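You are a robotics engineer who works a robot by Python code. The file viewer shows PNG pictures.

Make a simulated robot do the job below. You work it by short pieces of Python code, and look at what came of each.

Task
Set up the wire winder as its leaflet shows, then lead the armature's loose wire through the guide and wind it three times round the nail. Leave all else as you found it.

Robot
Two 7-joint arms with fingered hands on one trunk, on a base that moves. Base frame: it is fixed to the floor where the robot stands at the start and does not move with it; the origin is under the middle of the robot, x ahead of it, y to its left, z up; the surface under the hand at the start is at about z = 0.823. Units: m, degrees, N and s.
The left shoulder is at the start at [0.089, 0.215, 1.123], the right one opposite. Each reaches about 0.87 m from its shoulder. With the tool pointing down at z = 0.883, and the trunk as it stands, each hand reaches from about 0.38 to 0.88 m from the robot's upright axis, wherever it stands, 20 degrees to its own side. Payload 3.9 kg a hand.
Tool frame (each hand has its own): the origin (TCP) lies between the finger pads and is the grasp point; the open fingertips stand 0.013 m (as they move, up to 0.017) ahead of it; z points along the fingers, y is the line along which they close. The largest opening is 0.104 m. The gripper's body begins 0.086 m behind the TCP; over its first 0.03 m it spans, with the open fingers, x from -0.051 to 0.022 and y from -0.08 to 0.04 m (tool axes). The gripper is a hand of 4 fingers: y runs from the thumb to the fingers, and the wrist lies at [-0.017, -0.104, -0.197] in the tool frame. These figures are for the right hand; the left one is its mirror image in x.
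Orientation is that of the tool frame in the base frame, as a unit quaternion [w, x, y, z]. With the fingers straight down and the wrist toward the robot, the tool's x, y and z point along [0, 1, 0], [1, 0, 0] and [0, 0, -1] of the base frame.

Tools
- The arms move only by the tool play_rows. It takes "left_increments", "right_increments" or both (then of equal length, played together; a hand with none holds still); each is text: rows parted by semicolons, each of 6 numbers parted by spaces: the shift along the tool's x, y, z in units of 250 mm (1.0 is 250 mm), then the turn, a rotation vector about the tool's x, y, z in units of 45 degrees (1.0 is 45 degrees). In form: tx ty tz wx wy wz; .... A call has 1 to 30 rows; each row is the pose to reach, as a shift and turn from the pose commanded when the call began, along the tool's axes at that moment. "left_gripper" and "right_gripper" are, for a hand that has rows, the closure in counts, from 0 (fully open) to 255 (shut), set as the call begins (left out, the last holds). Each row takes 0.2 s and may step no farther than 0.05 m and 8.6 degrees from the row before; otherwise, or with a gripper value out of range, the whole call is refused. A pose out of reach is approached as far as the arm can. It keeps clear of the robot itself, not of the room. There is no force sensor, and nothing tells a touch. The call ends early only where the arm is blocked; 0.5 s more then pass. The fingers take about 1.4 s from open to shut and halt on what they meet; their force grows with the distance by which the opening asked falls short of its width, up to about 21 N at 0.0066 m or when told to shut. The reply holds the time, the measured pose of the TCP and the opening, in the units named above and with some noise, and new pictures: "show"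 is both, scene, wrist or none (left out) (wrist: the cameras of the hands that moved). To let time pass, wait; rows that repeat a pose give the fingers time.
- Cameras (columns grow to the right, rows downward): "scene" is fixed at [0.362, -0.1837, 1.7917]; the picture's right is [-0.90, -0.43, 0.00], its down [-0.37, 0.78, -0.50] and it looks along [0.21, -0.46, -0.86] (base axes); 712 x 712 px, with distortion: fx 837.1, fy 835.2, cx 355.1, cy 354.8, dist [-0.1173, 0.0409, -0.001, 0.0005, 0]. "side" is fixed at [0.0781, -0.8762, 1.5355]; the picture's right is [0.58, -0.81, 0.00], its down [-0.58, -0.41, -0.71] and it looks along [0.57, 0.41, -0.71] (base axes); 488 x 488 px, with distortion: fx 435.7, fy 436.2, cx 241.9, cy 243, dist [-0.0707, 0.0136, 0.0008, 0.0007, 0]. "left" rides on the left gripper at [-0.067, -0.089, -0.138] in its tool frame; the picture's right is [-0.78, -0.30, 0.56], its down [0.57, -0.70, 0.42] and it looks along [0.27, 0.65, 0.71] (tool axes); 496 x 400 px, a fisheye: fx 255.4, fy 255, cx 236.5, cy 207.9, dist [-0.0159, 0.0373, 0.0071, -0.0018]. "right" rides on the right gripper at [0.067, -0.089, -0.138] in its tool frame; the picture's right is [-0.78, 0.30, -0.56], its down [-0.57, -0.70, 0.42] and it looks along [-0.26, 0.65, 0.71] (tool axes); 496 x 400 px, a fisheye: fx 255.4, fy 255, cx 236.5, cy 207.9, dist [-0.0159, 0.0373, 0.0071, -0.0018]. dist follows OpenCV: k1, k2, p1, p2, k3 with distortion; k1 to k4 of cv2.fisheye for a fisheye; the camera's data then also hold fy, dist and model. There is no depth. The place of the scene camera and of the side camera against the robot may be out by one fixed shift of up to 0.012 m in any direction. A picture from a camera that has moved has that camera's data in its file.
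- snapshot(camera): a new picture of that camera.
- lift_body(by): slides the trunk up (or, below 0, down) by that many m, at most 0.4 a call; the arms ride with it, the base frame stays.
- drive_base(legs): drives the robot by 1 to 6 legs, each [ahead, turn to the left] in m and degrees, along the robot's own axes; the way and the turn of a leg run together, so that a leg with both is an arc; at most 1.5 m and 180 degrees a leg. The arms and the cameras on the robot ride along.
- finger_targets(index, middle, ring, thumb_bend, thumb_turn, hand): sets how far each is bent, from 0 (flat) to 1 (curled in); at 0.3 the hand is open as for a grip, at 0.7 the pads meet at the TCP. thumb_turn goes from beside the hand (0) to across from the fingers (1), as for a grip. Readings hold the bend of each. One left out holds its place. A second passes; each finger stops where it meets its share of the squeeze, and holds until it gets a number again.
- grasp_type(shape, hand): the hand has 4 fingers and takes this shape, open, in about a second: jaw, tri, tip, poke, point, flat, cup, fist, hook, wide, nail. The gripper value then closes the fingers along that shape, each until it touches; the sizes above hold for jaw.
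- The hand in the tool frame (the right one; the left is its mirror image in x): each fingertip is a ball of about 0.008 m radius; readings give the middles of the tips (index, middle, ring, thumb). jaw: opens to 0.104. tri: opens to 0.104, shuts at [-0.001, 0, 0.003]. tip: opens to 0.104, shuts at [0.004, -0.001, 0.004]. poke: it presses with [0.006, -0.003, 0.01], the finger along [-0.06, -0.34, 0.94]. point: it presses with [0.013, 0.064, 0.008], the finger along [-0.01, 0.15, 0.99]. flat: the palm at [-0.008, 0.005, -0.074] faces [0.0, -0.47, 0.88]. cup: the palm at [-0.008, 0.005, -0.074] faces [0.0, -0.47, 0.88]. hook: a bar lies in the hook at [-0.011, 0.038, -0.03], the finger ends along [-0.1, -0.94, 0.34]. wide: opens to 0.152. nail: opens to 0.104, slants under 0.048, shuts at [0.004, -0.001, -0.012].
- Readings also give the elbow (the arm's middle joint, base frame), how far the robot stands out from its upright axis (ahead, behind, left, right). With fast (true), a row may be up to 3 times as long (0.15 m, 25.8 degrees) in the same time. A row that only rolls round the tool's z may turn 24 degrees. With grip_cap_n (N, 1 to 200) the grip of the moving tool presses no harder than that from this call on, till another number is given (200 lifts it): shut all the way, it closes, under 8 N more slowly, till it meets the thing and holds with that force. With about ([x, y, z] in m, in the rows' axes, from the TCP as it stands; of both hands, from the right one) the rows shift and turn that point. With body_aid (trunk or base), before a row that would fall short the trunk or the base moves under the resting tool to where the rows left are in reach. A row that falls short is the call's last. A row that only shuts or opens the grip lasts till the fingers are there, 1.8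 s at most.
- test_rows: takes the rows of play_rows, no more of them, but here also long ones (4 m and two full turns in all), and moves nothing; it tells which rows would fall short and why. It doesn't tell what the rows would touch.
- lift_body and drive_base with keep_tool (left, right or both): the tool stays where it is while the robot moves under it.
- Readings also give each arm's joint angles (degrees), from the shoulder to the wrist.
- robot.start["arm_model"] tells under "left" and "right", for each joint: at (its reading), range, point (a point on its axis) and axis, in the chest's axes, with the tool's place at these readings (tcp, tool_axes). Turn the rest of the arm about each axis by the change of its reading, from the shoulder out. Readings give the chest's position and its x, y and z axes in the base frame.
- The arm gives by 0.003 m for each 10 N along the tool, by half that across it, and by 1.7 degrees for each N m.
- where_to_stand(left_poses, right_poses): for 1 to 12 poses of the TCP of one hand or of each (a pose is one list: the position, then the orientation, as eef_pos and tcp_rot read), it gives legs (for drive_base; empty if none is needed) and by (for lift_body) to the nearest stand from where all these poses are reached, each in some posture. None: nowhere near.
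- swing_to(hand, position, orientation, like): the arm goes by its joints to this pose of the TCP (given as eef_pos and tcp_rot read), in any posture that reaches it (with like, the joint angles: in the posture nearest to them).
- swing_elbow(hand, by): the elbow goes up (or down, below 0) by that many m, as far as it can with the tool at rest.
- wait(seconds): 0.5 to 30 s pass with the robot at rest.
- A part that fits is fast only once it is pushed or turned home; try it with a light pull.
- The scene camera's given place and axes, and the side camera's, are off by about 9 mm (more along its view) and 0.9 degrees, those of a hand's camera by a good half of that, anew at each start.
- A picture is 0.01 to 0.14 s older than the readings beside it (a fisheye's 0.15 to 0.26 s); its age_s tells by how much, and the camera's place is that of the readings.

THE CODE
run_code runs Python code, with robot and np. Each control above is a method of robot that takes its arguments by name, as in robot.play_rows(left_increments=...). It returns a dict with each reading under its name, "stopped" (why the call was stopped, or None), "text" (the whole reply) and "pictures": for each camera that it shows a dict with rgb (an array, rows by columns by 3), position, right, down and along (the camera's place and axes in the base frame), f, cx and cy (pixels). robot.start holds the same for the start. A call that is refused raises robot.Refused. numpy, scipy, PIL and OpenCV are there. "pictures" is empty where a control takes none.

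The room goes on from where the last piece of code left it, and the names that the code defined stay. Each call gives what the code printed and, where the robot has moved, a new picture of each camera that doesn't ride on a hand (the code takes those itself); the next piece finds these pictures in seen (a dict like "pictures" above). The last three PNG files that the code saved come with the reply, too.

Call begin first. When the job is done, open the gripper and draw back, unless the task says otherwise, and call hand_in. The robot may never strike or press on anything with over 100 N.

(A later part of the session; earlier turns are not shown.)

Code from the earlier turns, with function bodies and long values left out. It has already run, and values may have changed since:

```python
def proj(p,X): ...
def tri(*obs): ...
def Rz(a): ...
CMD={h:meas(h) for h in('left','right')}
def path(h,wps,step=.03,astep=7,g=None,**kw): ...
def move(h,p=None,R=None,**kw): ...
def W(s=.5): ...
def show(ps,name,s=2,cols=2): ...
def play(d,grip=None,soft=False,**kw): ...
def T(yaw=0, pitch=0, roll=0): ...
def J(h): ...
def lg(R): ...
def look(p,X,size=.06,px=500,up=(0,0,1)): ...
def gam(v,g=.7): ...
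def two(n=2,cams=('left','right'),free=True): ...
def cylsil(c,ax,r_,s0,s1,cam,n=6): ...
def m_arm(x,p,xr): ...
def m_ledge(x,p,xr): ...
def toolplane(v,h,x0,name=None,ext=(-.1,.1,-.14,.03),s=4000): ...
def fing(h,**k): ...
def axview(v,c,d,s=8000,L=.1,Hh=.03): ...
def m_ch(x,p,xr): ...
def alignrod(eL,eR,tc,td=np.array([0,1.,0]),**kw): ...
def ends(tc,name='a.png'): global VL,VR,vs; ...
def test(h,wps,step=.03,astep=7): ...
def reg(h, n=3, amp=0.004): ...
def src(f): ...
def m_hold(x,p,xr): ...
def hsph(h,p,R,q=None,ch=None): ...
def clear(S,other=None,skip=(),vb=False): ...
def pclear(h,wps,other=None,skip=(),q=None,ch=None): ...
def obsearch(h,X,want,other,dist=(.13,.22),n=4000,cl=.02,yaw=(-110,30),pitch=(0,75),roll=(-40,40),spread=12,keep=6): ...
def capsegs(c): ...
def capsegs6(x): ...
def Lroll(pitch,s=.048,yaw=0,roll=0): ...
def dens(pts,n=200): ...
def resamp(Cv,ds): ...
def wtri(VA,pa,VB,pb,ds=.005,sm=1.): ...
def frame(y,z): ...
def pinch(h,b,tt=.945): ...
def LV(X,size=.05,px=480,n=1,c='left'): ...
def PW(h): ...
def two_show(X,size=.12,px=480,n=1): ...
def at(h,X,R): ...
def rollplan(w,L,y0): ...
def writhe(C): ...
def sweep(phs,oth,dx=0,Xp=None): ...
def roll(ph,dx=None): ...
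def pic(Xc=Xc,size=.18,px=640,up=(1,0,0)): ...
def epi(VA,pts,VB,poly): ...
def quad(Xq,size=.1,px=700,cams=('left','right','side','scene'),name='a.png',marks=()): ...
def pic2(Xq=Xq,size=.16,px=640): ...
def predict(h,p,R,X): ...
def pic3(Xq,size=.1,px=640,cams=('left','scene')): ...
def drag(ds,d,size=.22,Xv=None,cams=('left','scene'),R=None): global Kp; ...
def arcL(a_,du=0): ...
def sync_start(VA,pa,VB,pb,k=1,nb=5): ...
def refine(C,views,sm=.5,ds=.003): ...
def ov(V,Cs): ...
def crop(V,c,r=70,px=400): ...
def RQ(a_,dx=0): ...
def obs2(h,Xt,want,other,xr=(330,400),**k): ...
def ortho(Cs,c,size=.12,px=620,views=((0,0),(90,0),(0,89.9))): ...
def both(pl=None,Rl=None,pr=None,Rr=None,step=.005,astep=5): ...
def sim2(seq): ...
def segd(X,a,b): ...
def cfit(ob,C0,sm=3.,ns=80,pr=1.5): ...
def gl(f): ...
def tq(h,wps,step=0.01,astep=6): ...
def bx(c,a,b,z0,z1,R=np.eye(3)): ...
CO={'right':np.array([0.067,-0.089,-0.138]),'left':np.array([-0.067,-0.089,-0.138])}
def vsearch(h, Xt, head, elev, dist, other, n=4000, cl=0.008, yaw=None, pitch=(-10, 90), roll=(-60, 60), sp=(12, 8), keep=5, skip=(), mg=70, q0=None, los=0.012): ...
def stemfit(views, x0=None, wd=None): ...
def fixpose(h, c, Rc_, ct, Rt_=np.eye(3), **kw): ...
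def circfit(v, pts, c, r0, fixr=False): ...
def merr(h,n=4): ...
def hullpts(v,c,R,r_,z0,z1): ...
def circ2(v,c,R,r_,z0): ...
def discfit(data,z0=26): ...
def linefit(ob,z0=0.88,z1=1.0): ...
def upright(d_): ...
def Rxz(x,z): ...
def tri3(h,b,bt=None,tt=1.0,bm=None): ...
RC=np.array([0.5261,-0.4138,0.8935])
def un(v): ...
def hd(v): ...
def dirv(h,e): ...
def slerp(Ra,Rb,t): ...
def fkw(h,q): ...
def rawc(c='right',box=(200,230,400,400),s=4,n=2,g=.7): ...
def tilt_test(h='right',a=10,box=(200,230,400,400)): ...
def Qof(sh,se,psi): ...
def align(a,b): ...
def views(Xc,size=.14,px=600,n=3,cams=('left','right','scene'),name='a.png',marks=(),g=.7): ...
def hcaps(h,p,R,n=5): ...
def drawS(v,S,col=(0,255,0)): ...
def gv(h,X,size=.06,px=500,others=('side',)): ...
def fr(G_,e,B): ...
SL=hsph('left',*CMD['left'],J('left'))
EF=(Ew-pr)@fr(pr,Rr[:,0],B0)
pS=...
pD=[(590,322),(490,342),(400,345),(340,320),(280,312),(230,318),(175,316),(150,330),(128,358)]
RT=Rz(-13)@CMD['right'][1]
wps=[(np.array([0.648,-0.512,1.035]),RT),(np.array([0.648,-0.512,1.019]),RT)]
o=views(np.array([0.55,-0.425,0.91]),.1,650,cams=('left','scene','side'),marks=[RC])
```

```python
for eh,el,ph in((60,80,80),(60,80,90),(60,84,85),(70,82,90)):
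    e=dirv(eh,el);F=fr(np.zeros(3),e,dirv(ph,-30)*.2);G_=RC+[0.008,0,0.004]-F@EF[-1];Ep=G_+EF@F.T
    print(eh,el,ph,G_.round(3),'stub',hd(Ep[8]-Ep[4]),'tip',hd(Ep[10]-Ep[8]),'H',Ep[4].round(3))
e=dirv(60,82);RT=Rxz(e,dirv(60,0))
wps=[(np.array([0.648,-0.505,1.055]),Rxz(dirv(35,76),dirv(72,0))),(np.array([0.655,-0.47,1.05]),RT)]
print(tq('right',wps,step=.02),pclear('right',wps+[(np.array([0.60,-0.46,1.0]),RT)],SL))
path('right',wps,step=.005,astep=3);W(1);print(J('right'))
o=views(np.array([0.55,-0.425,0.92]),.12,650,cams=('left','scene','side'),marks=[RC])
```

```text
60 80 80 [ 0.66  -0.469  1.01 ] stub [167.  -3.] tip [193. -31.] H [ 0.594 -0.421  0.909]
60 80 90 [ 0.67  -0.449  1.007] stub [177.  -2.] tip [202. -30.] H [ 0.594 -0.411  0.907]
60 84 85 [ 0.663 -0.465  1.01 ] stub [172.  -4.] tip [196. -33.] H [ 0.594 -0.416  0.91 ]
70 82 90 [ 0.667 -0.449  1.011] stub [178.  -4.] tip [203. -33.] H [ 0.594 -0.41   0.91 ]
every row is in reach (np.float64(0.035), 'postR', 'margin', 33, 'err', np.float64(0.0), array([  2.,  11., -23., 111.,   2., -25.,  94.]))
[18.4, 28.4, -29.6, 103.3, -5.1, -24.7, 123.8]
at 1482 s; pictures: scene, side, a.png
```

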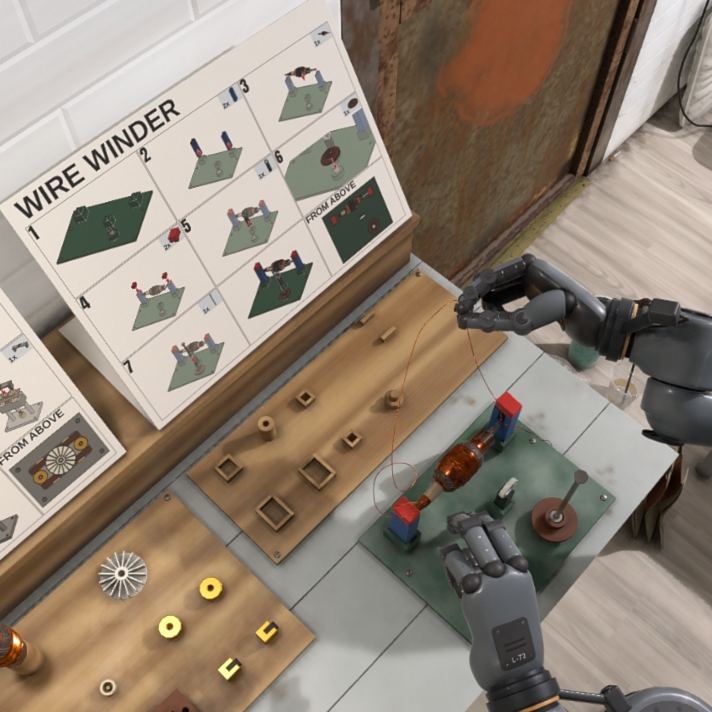

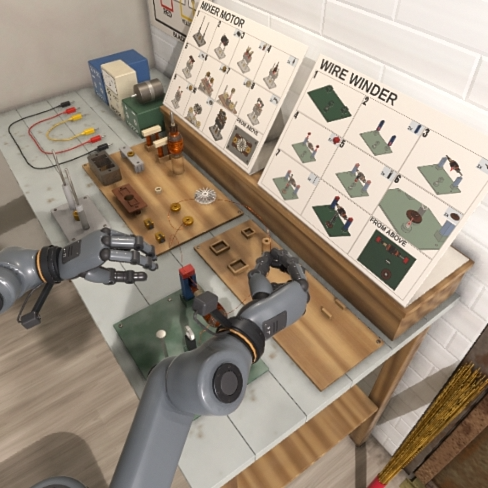

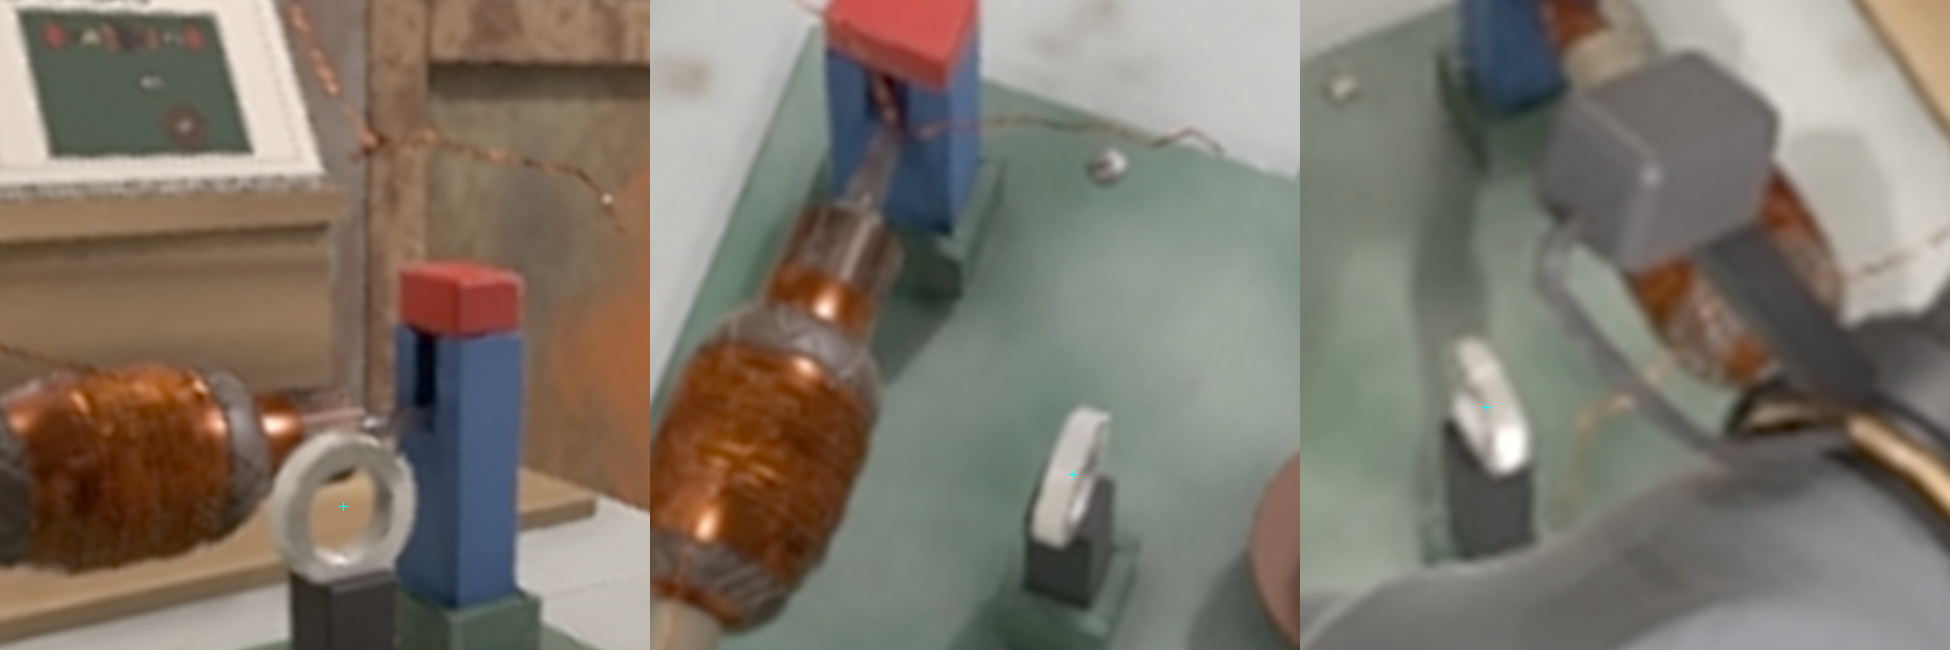

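```python
print(tri((o[0],np.array([622,234.])),(o[1],np.array([575,154.]))),tri((o[1],np.array([252,136.])),(o[0],np.array([357,155.]))),tri((o[1],np.array([503,146.])),(o[0],np.array([545,168.]))))
```

```text
(array([ 0.5159, -0.4657,  0.9375]), array([0.0001, 0.0001])) (array([ 0.5702, -0.444 ,  0.9495]), array([0.001, 0.001])) (array([ 0.5273, -0.4572,  0.9488]), array([0.0001, 0.0001]))
at 1482 s; pictures: none, as the robot has not moved
```

```python
So=np.vstack([hsph('right',np.array(p),Rxz(dirv(100,76),dirv(72,0)),J('right')) for p in[(0.635,-0.455,1.06),(0.585,-0.44,1.0)]])
for a,p in[((-85,45,0),(0.655,-0.335,1.01)),((-85,35,0),(0.655,-0.335,1.01)),((-95,45,0),(0.65,-0.335,1.01)),((-80,50,15),(0.655,-0.335,1.01)),((-80,55,25),(0.655,-0.335,1.01))]:
    R=T(*a);p=np.array(p);C_=p+R@CO['left']
    wp_=[(np.array([0.56,-0.31,1.03]),slerp(CMD['left'][1],R,.7)),(p,R)]
    print(a,np.round(predict('left',p,R,RC)),C_.round(3),round(np.linalg.norm(C_-RC),3),hd(RC-C_),pclear('left',wp_,So),tq('left',wp_,step=.02))
```

```text
(-85, 45, 0) [427. 240.] [ 0.574 -0.181  1.045] 0.282 [258. -32.] (np.float64(0.06), 'postL', 'margin', 14, 'err', np.float64(0.0), array([ 67.,  44., -85.,  48.,   6.,  67.,  68.])) every row is in reach
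(-85, 35, 0) [414. 225.] [ 0.575 -0.189  1.072] 0.291 [258. -38.] (np.float64(0.06), 'postL', 'margin', 14, 'err', np.float64(0.0), array([ 72.,  46., -88.,  51.,  -1.,  63.,  75.])) every row is in reach
(-95, 45, 0) [404. 244.] [ 0.597 -0.169  1.045] 0.296 [254. -31.] (np.float64(0.06), 'postL', 'margin', 15, 'err', np.float64(0.0), array([ 71.,  29., -94.,  20.,  11.,  89.,  68.])) every row is in reach
(-80, 50, 15) [474. 214.] [ 0.531 -0.209  1.016] 0.239 [269. -31.] (np.float64(0.061), 'postL', 'margin', 15, 'err', np.float64(0.0), array([ 61.,  58., -83.,  79.,  27.,  40.,  40.])) every row is in reach
(-80, 55, 25) [502. 196.] [ 0.515 -0.227  0.993] 0.211 [273. -28.] (np.float64(0.06), 'rod1', 'margin', 15, 'err', np.float64(0.0), array([ 51.,  58., -72.,  89.,  38.,  32.,  19.])) every row is in reach
at 1482 s; pictures: scene, side
```

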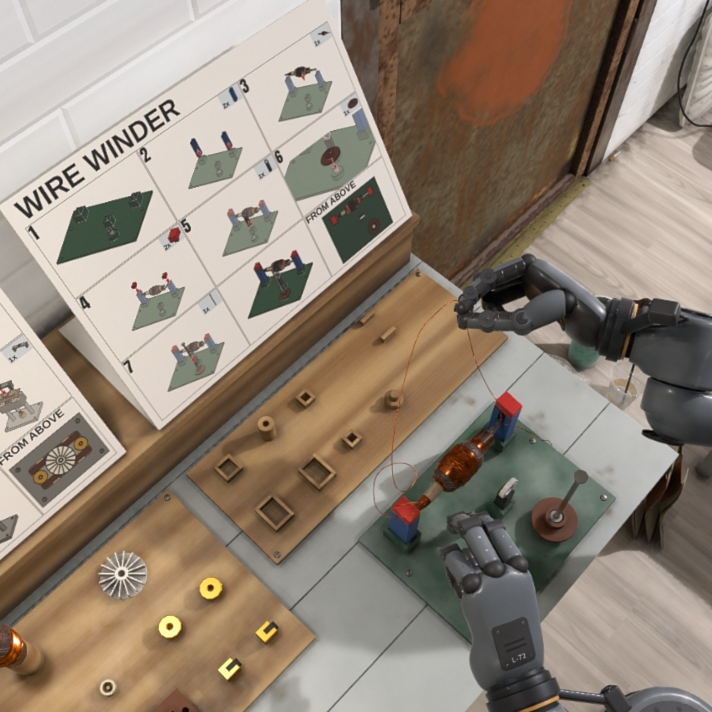

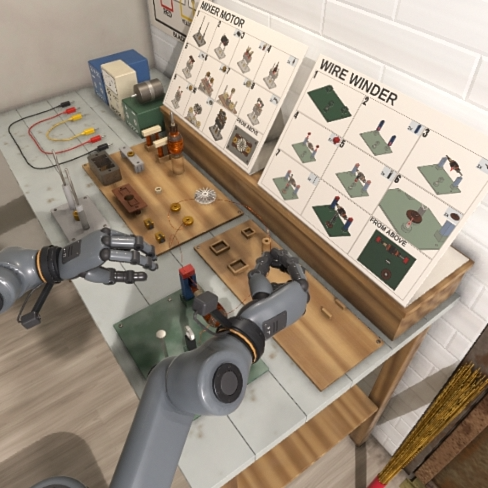

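```python
path('right',[(np.array([0.645,-0.49,1.08]),Rxz(dirv(35,72),dirv(72,0))),(np.array([0.635,-0.50,1.06]),Rxz(dirv(25,70),dirv(62,0)))],step=.006,astep=3)
tri3('left',.70)
RF=T(-82,46,4)
path('left',[(np.array([0.55,-0.31,1.03]),slerp(CMD['left'][1],RF,.7)),(np.array([0.60,-0.33,1.015]),RF)],step=.015,astep=5);W(.5);print(J('left'))
vs=two(2,('left','right'));show([gam(v,.7) for v in vs],'a.png',2,2)
```

```text
tri3 0.7 [[-7.2, 8.0, 4.4], [11.2, 8.8, 3.8], [0.4, -9.3, 3.6]] [0.69, 0.7, 0.95, 0.71, 1.0]
[72.1, 63.5, -98.1, 84.8, 26.4, 48.0, 49.0]
at 1489 s; pictures: scene, side, a.png
```

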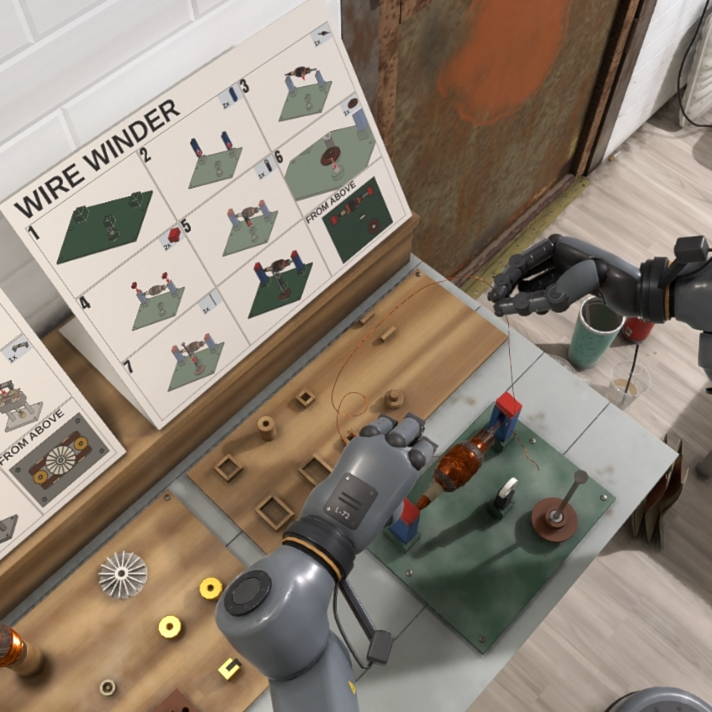

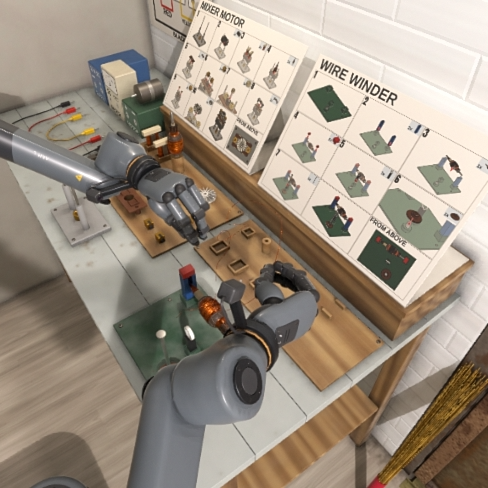

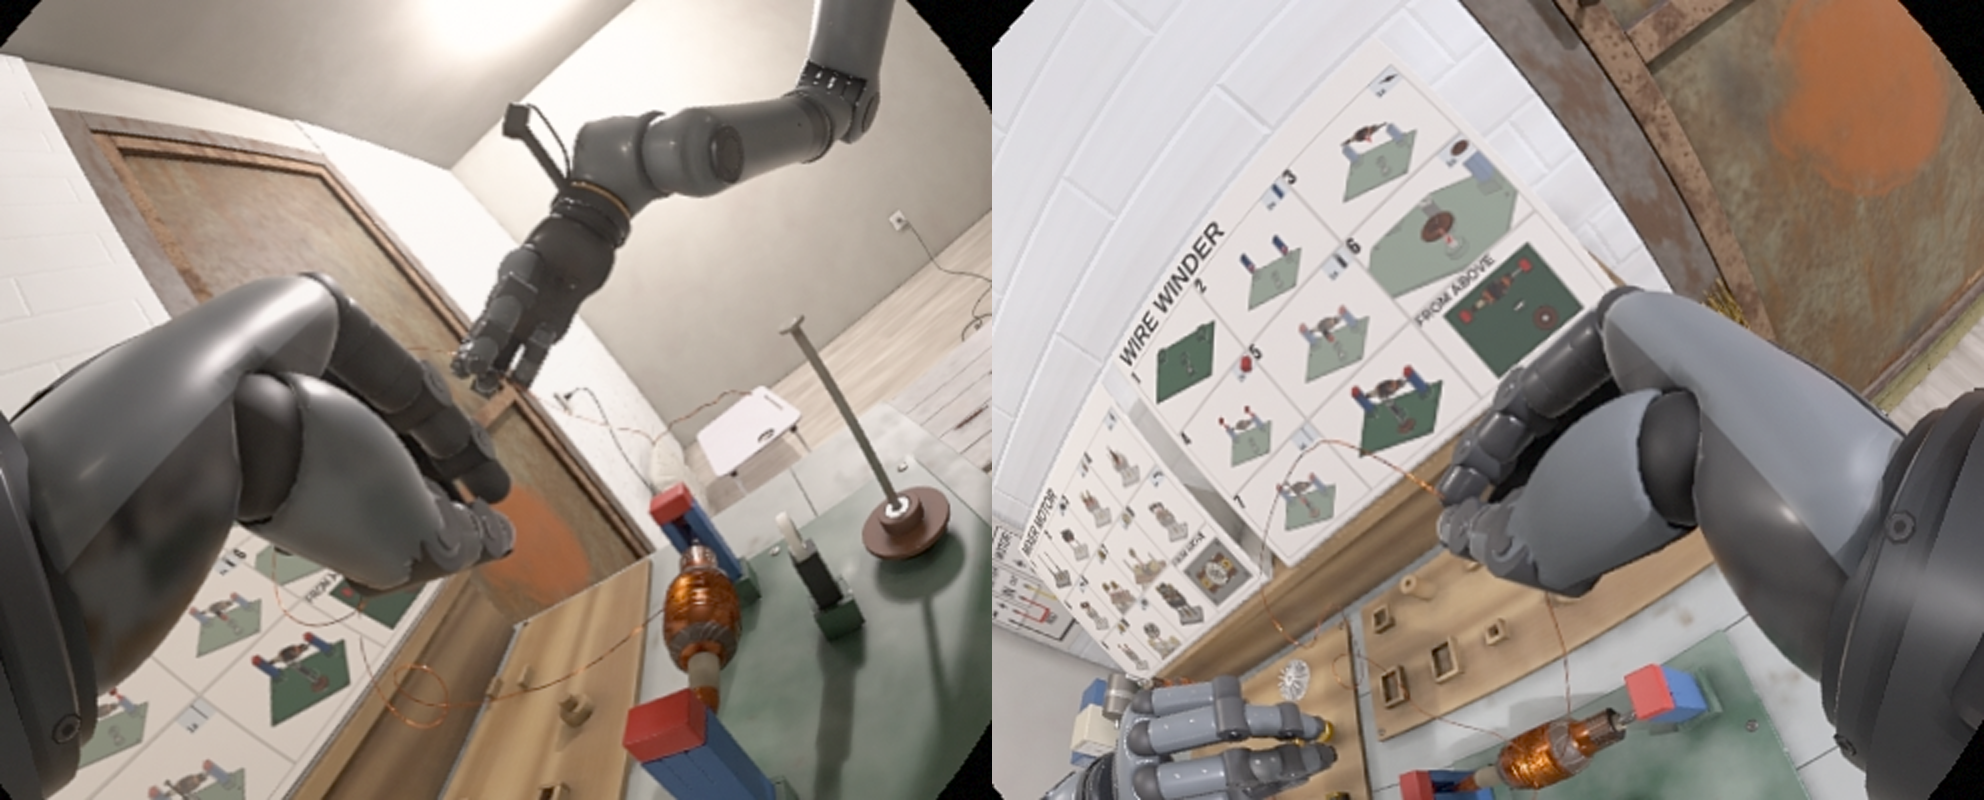

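```python
move('left',np.array([0.64,-0.355,1.015]),RF,step=.01)
e=dirv(95,76);RT=Rxz(e,dirv(68,0))
path('right',[(np.array([0.64,-0.47,1.065]),RT)],step=.005,astep=3);W(1);print(J('right'))
o=views(np.array([0.555,-0.425,0.925]),.13,650,cams=('left','scene','side'),marks=[RC])
vs=two(2,('left','right'));show([gam(v,.7) for v in vs],'b.png',2,2)
```

```text
[22.7, 41.9, -35.2, 106.5, 1.5, -19.8, 123.2]
at 1494 s; pictures: scene, side, a.png, b.png
```

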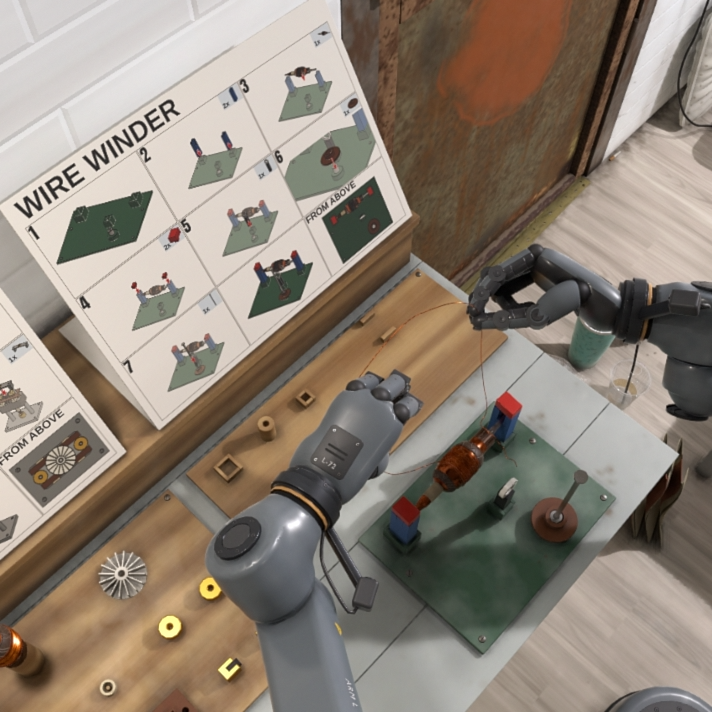

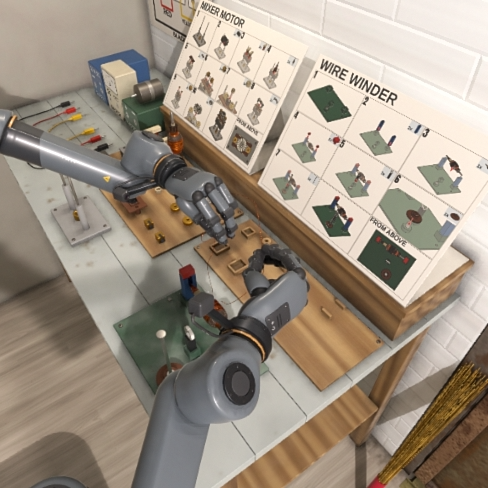

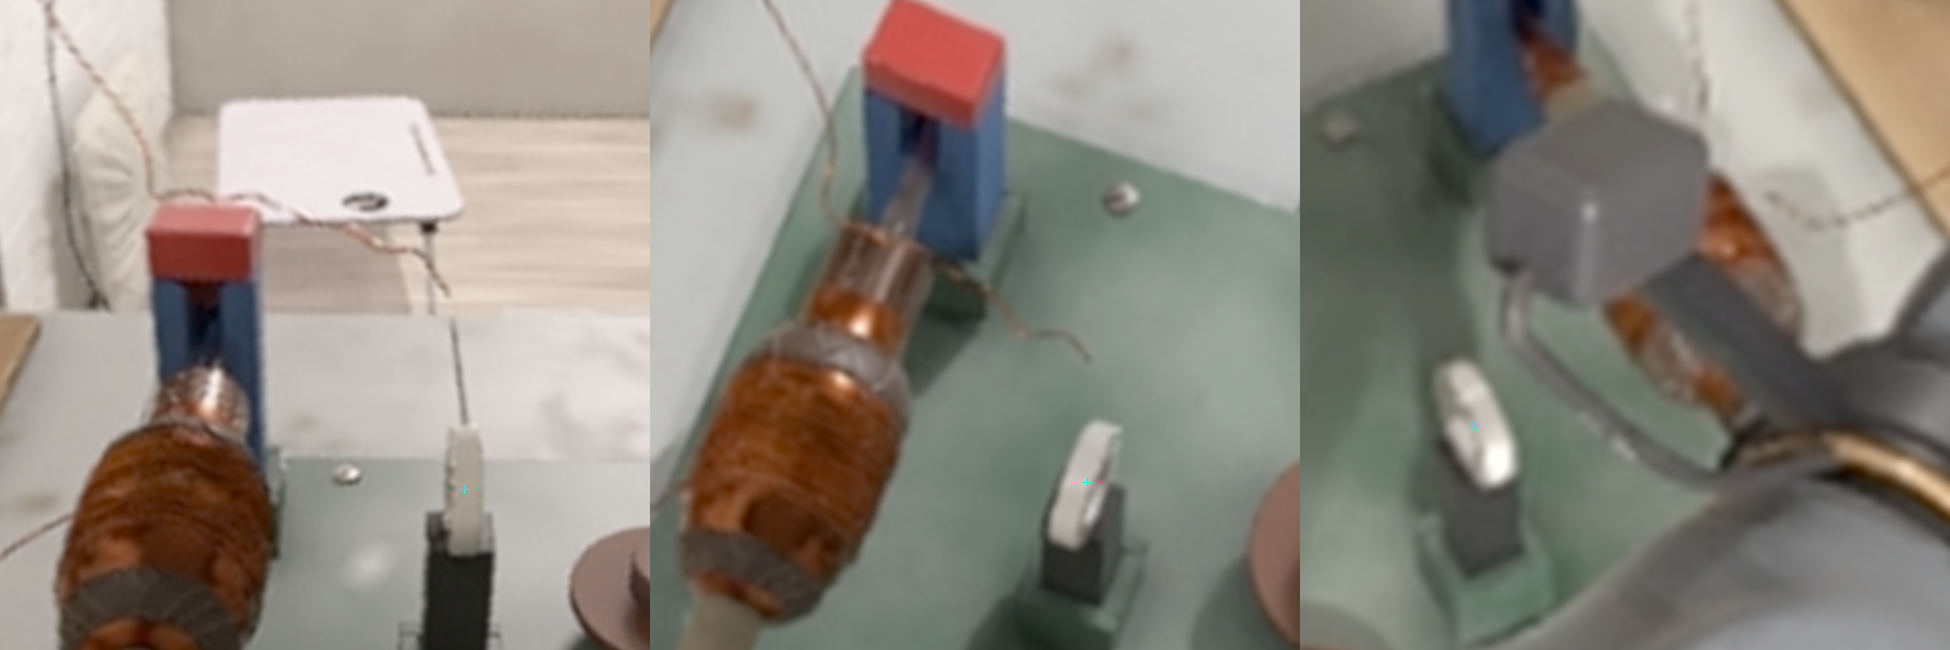

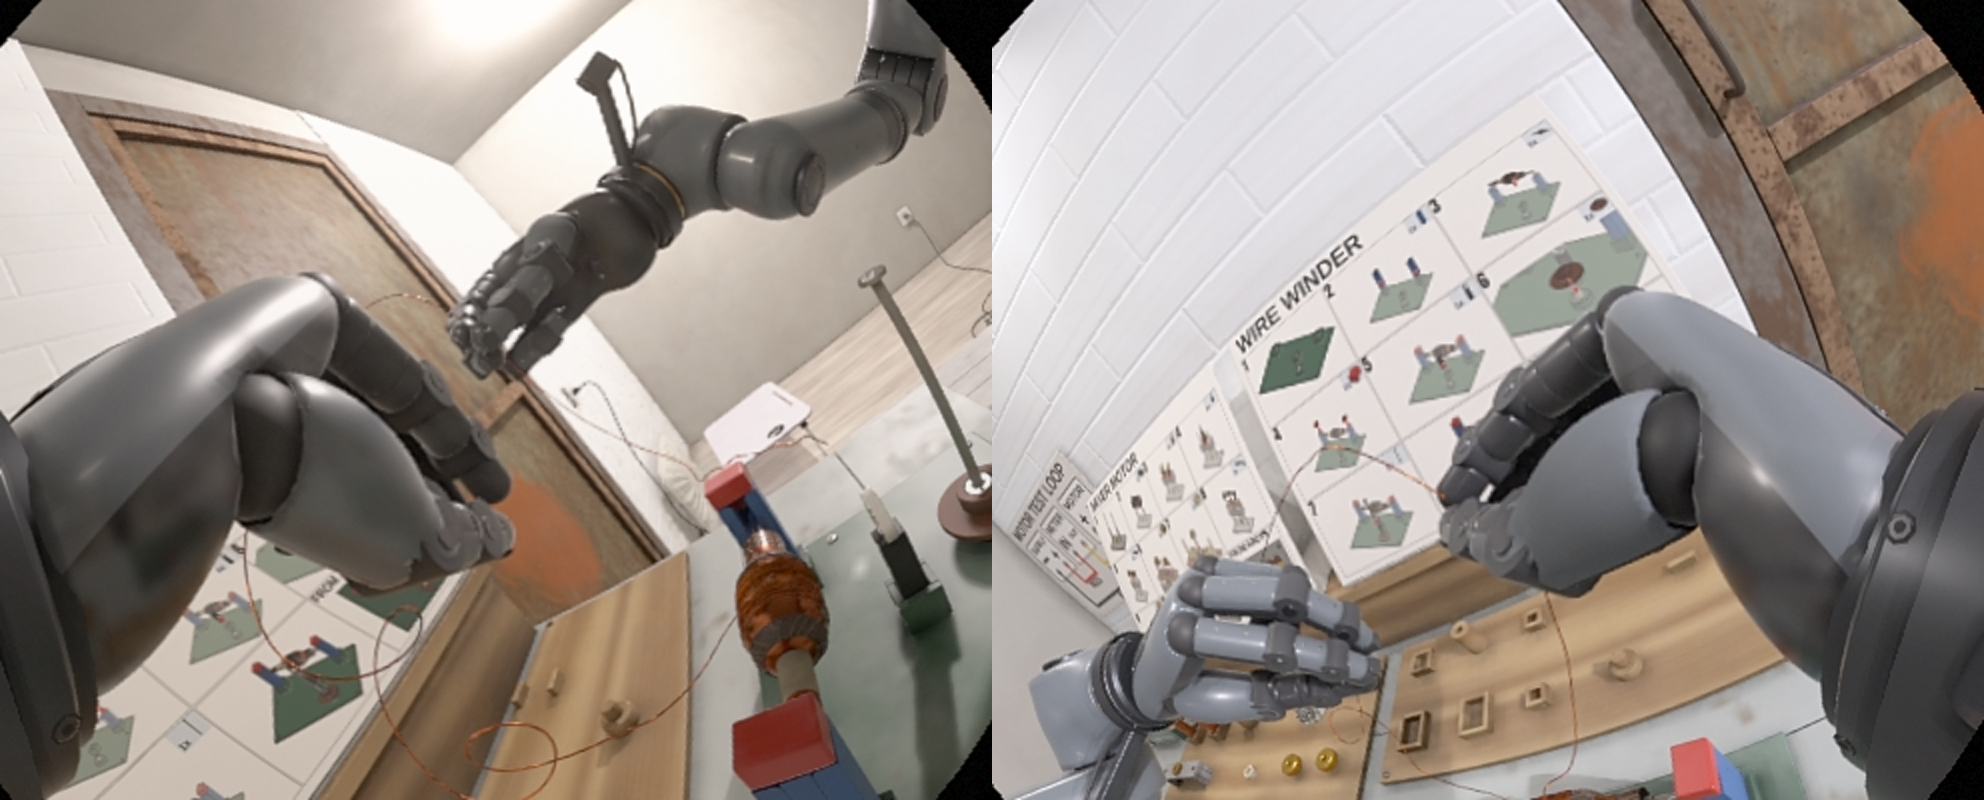

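```python
pL=[(45,15),(100,75),(140,135),(150,165),(153,190),(200,194),(262,203),(305,220),(345,228),(380,247),(420,252),(435,270),(449,295)]
pS=[(115,0),(155,65),(178,120),(180,170),(177,205),(188,222),(235,236),(290,265),(335,290),(358,318),(380,333),(410,333),(428,345),(440,360)]
print(tri((o[0],np.array([449,295.])),(o[1],np.array([440,360.]))),tri((o[1],np.array([185,220.])),(o[0],np.array([155,191.]))))
r=epi(o[1],pS,o[0],pL)
```

```text
(array([ 0.5302, -0.4225,  0.9333]), array([0.0006, 0.0006])) (array([ 0.5853, -0.4238,  0.9537]), array([0.0016, 0.0016]))
(115, 0) [((59, 30), [0.6093, -0.4532, 0.9761])]
(155, 65) [((109, 87), [0.599, -0.4475, 0.9663])]
(178, 120) [((141, 138), [0.5922, -0.4419, 0.9576])]
(180, 170) [((152, 189), [0.5896, -0.4357, 0.9493])]
(177, 205) [((159, 195), [0.5868, -0.4273, 0.9516])]
(188, 222) [((175, 197), [0.5833, -0.4241, 0.9526])]
(235, 236) [((227, 194), [0.5734, -0.4243, 0.9532])]
(290, 265) [((288, 214), [0.5619, -0.424, 0.9493])]
(335, 290) [((340, 226), [0.552, -0.4229, 0.9476])]
(358, 318) [((371, 244), [0.546, -0.4197, 0.9455])]
(380, 333) [((399, 248), [0.5409, -0.4183, 0.9452])]
(410, 333) [((424, 255), [0.5359, -0.4217, 0.9423])]
(428, 345) [((440, 280), [0.5325, -0.4232, 0.9363])]
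(440, 360) []
at 1494 s; pictures: none, as the robot has not moved
```

```python
def mv2(dl=(0,0,0),dr=(0,0,0),Rr_=None,step=.003):
    pl,Rl=CMD['left'];pr,Rr=CMD['right'];R1=Rr if Rr_ is None else Rr_
    n=max(1,int(np.ceil(max(np.linalg.norm(dl),np.linalg.norm(dr))/step)),int(np.ceil(np.degrees(np.linalg.norm(lg(R1@Rr.T)))/2)))
    ts=np.linspace(0,1,n+1)[1:]
    play({'left':[(pl+np.array(dl)*t,Rl) for t in ts],'right':[(pr+np.array(dr)*t,slerp(Rr,R1,t)) for t in ts]})
mv2((0.016,0,-0.02),(0.004,-0.002,-0.022),Rxz(dirv(100,75),dirv(66,0)));W(1)
o=views(np.array([0.548,-0.42,0.905]),.09,700,cams=('left','scene'),marks=[RC])
```

```text
at 1497 s; pictures: scene, side, a.png
```

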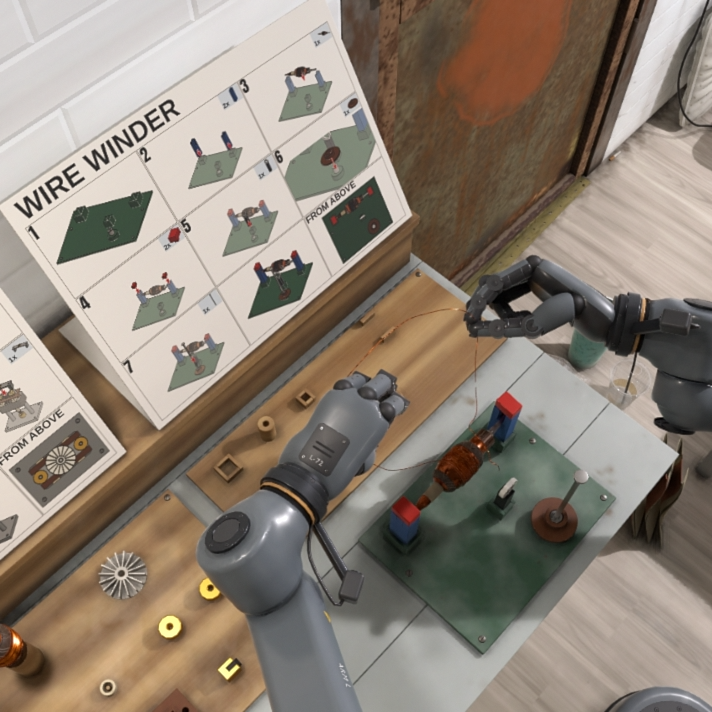

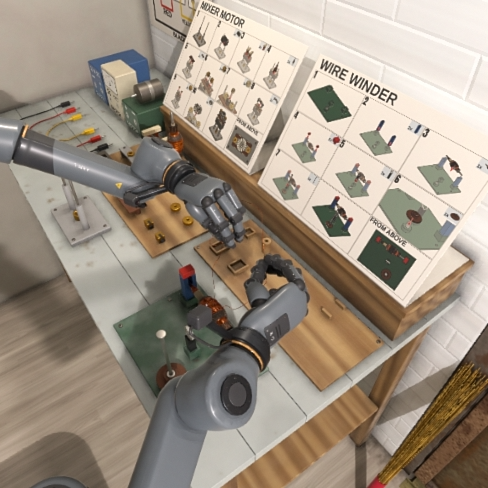

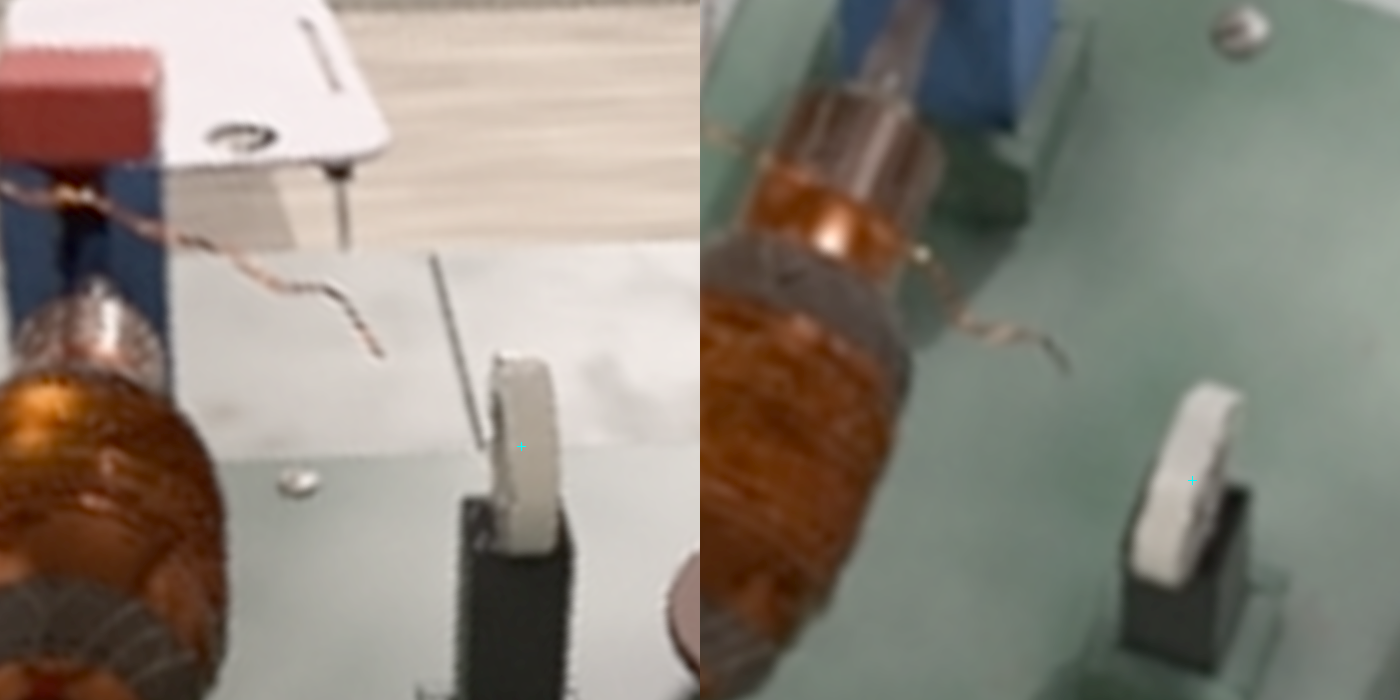

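```python
def rel(o,a,b,ra=None,rb=None):
    ra=proj(o[0],RC) if ra is None else np.array(ra,float);rb=proj(o[1],RC) if rb is None else np.array(rb,float)
    X,e1=tri((o[0],np.array(a,float)),(o[1],np.array(b,float)));C_,e2=tri((o[0],ra),(o[1],rb))
    print('rel mm',((X-C_)*1e3).round(1),'abs',X.round(4),'res',(e1*1e3).round(1),'ring',C_.round(4));return X-C_
rl=(525,451);rs=(487,485)
rel(o,(383,358),(371,375),rl,rs);rel(o,(328,290),(340,340),rl,rs);rel(o,(280,288),(262,322),rl,rs);rel(o,(75,193),(75,165),rl,rs)
```

```text
rel mm [17.9 -4.7 11.6] abs [ 0.544  -0.4175  0.9051] res [0.2 0.2] ring [ 0.5261 -0.4128  0.8935]
rel mm [23.4 -4.3 21.3] abs [ 0.5495 -0.4171  0.9148] res [1.4 1.4] ring [ 0.5261 -0.4128  0.8935]
rel mm [31.2 -1.8 23.6] abs [ 0.5574 -0.4146  0.917 ] res [0.5 0.5] ring [ 0.5261 -0.4128  0.8935]
rel mm [57.7 -9.9 33.6] abs [ 0.5839 -0.4227  0.9271] res [2.2 2.2] ring [ 0.5261 -0.4128  0.8935]
at 1497 s; pictures: none, as the robot has not moved
```

```python
dd=np.array([-0.009,0.0042,-0.012]);mv2(dd,dd,step=.002);W(1)
o=views(np.array([0.535,-0.416,0.897]),.06,700,n=4,cams=('left','scene'),marks=[RC])
```

```text
at 1500 s; pictures: scene, side, a.png
```

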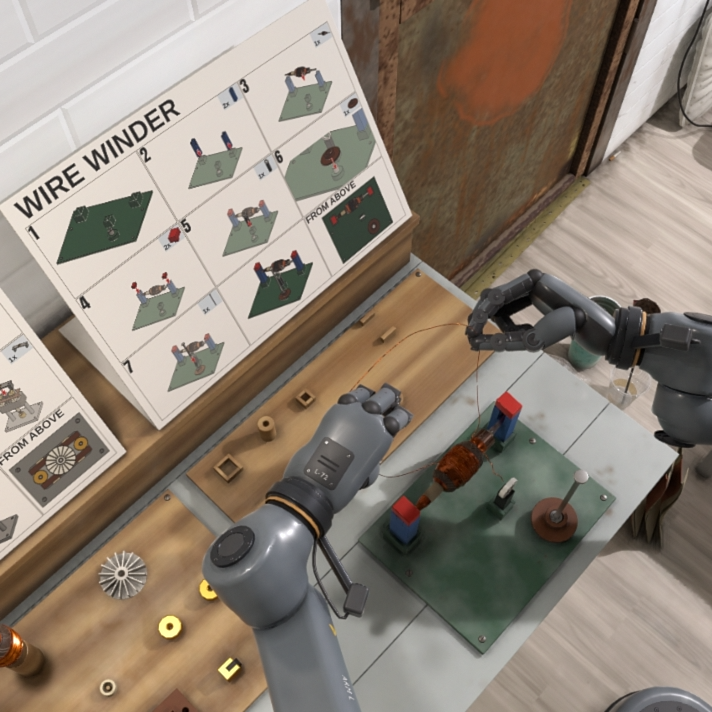

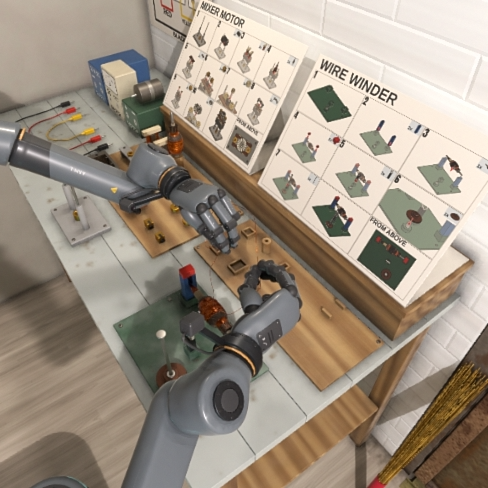

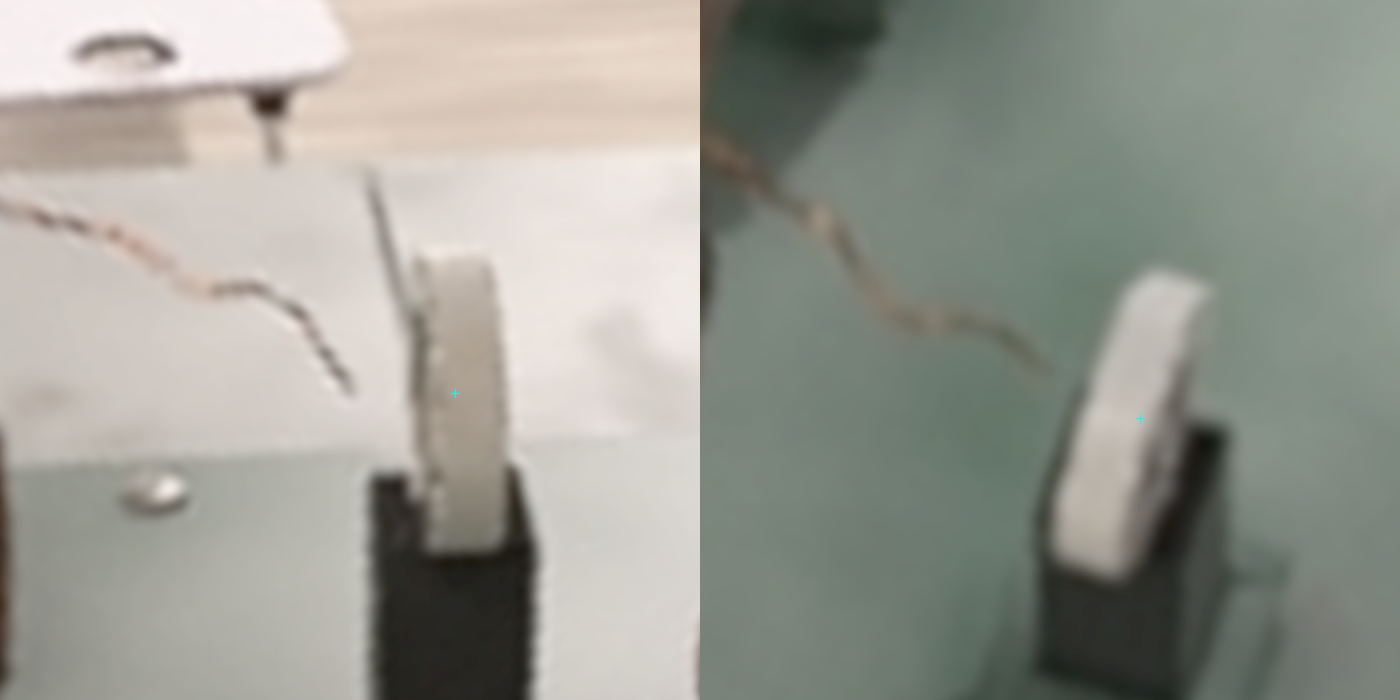

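```python
rl=(458,399);rs=(431,423)
rel(o,(354,392),(352,378),rl,rs);rel(o,(298,312),(305,333),rl,rs);rel(o,(205,293),(200,315),rl,rs);
```

```text
rel mm [ 8.3 -2.1 -0.2] abs [ 0.5346 -0.4151  0.8933] res [0.1 0.1] ring [ 0.5263 -0.413   0.8935]
rel mm [12.7 -1.5  8. ] abs [ 0.539  -0.4146  0.9014] res [0.5 0.5] ring [ 0.5263 -0.413   0.8935]
rel mm [20.9  1.3 11.7] abs [ 0.5472 -0.4117  0.9052] res [0.2 0.2] ring [ 0.5263 -0.413   0.8935]
at 1500 s; pictures: none, as the robot has not moved
```

```python
ims=[]
for dd in([-0.0035,0.0013,-0.0025],[-0.005,0,-0.0015],[-0.005,0,-0.0015]):
    mv2(dd,dd,step=.0015);W(.6)
    vs=two(3,('left','scene'));ims+=[gam(look(v,(0.528,-0.415,0.895),.06,500),.7) for v in vs]
show(ims[::2]+ims[1::2],'a.png',1,3)
```

```text
at 1505 s; pictures: scene, side, a.png
```

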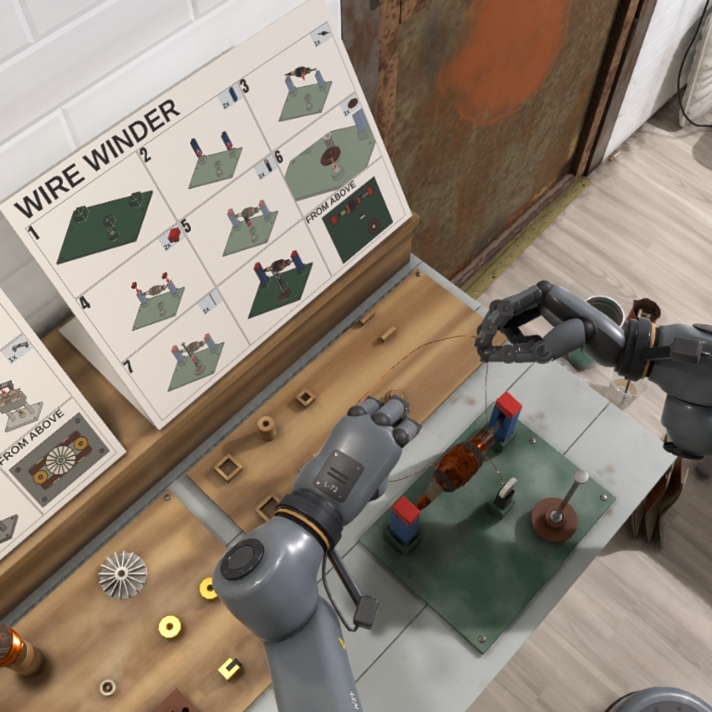

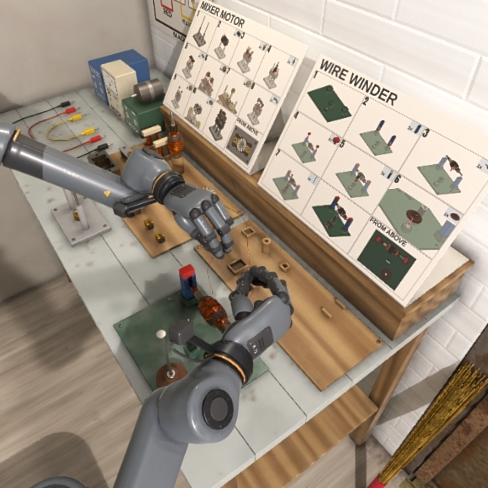

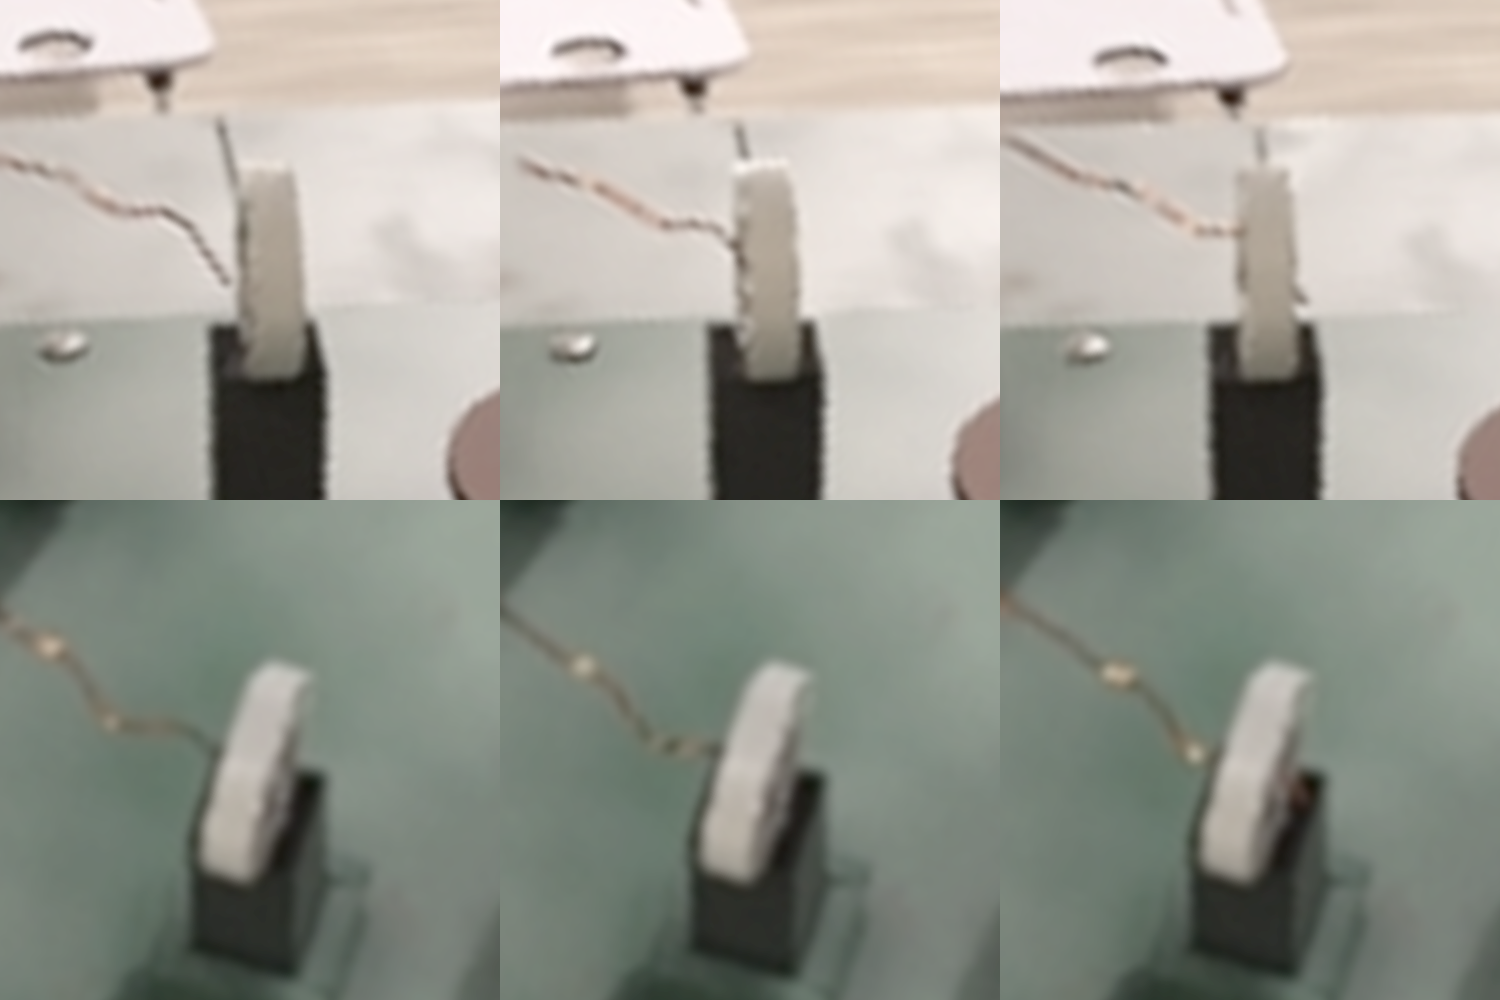

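```python
ims=[]
print(clear(hcaps('right',CMD['right'][0]+[-.045,.005,-.017],CMD['right'][1])),clear(hcaps('left',CMD['left'][0]+[-.045,.005,0],CMD['left'][1])))
for dd in([-0.0074,-0.0016,-0.0043],[-0.0094,0.0019,-0.004],[-0.010,0.002,-0.004],[-0.010,0.002,-0.003]):
    mv2([dd[0],dd[1],0],dd,step=.002);W(.5)
    vs=two(2,('left','scene'));ims+=[gam(look(v,(0.52,-0.415,0.895),.11,450),.7) for v in vs]
show(ims[::2]+ims[1::2],'a.png',1,4)
```

```text
(np.float64(0.04653426178824675), 'postR') (np.float64(0.034172203267322246), 'postL')
at 1513 s; pictures: scene, side, a.png
```

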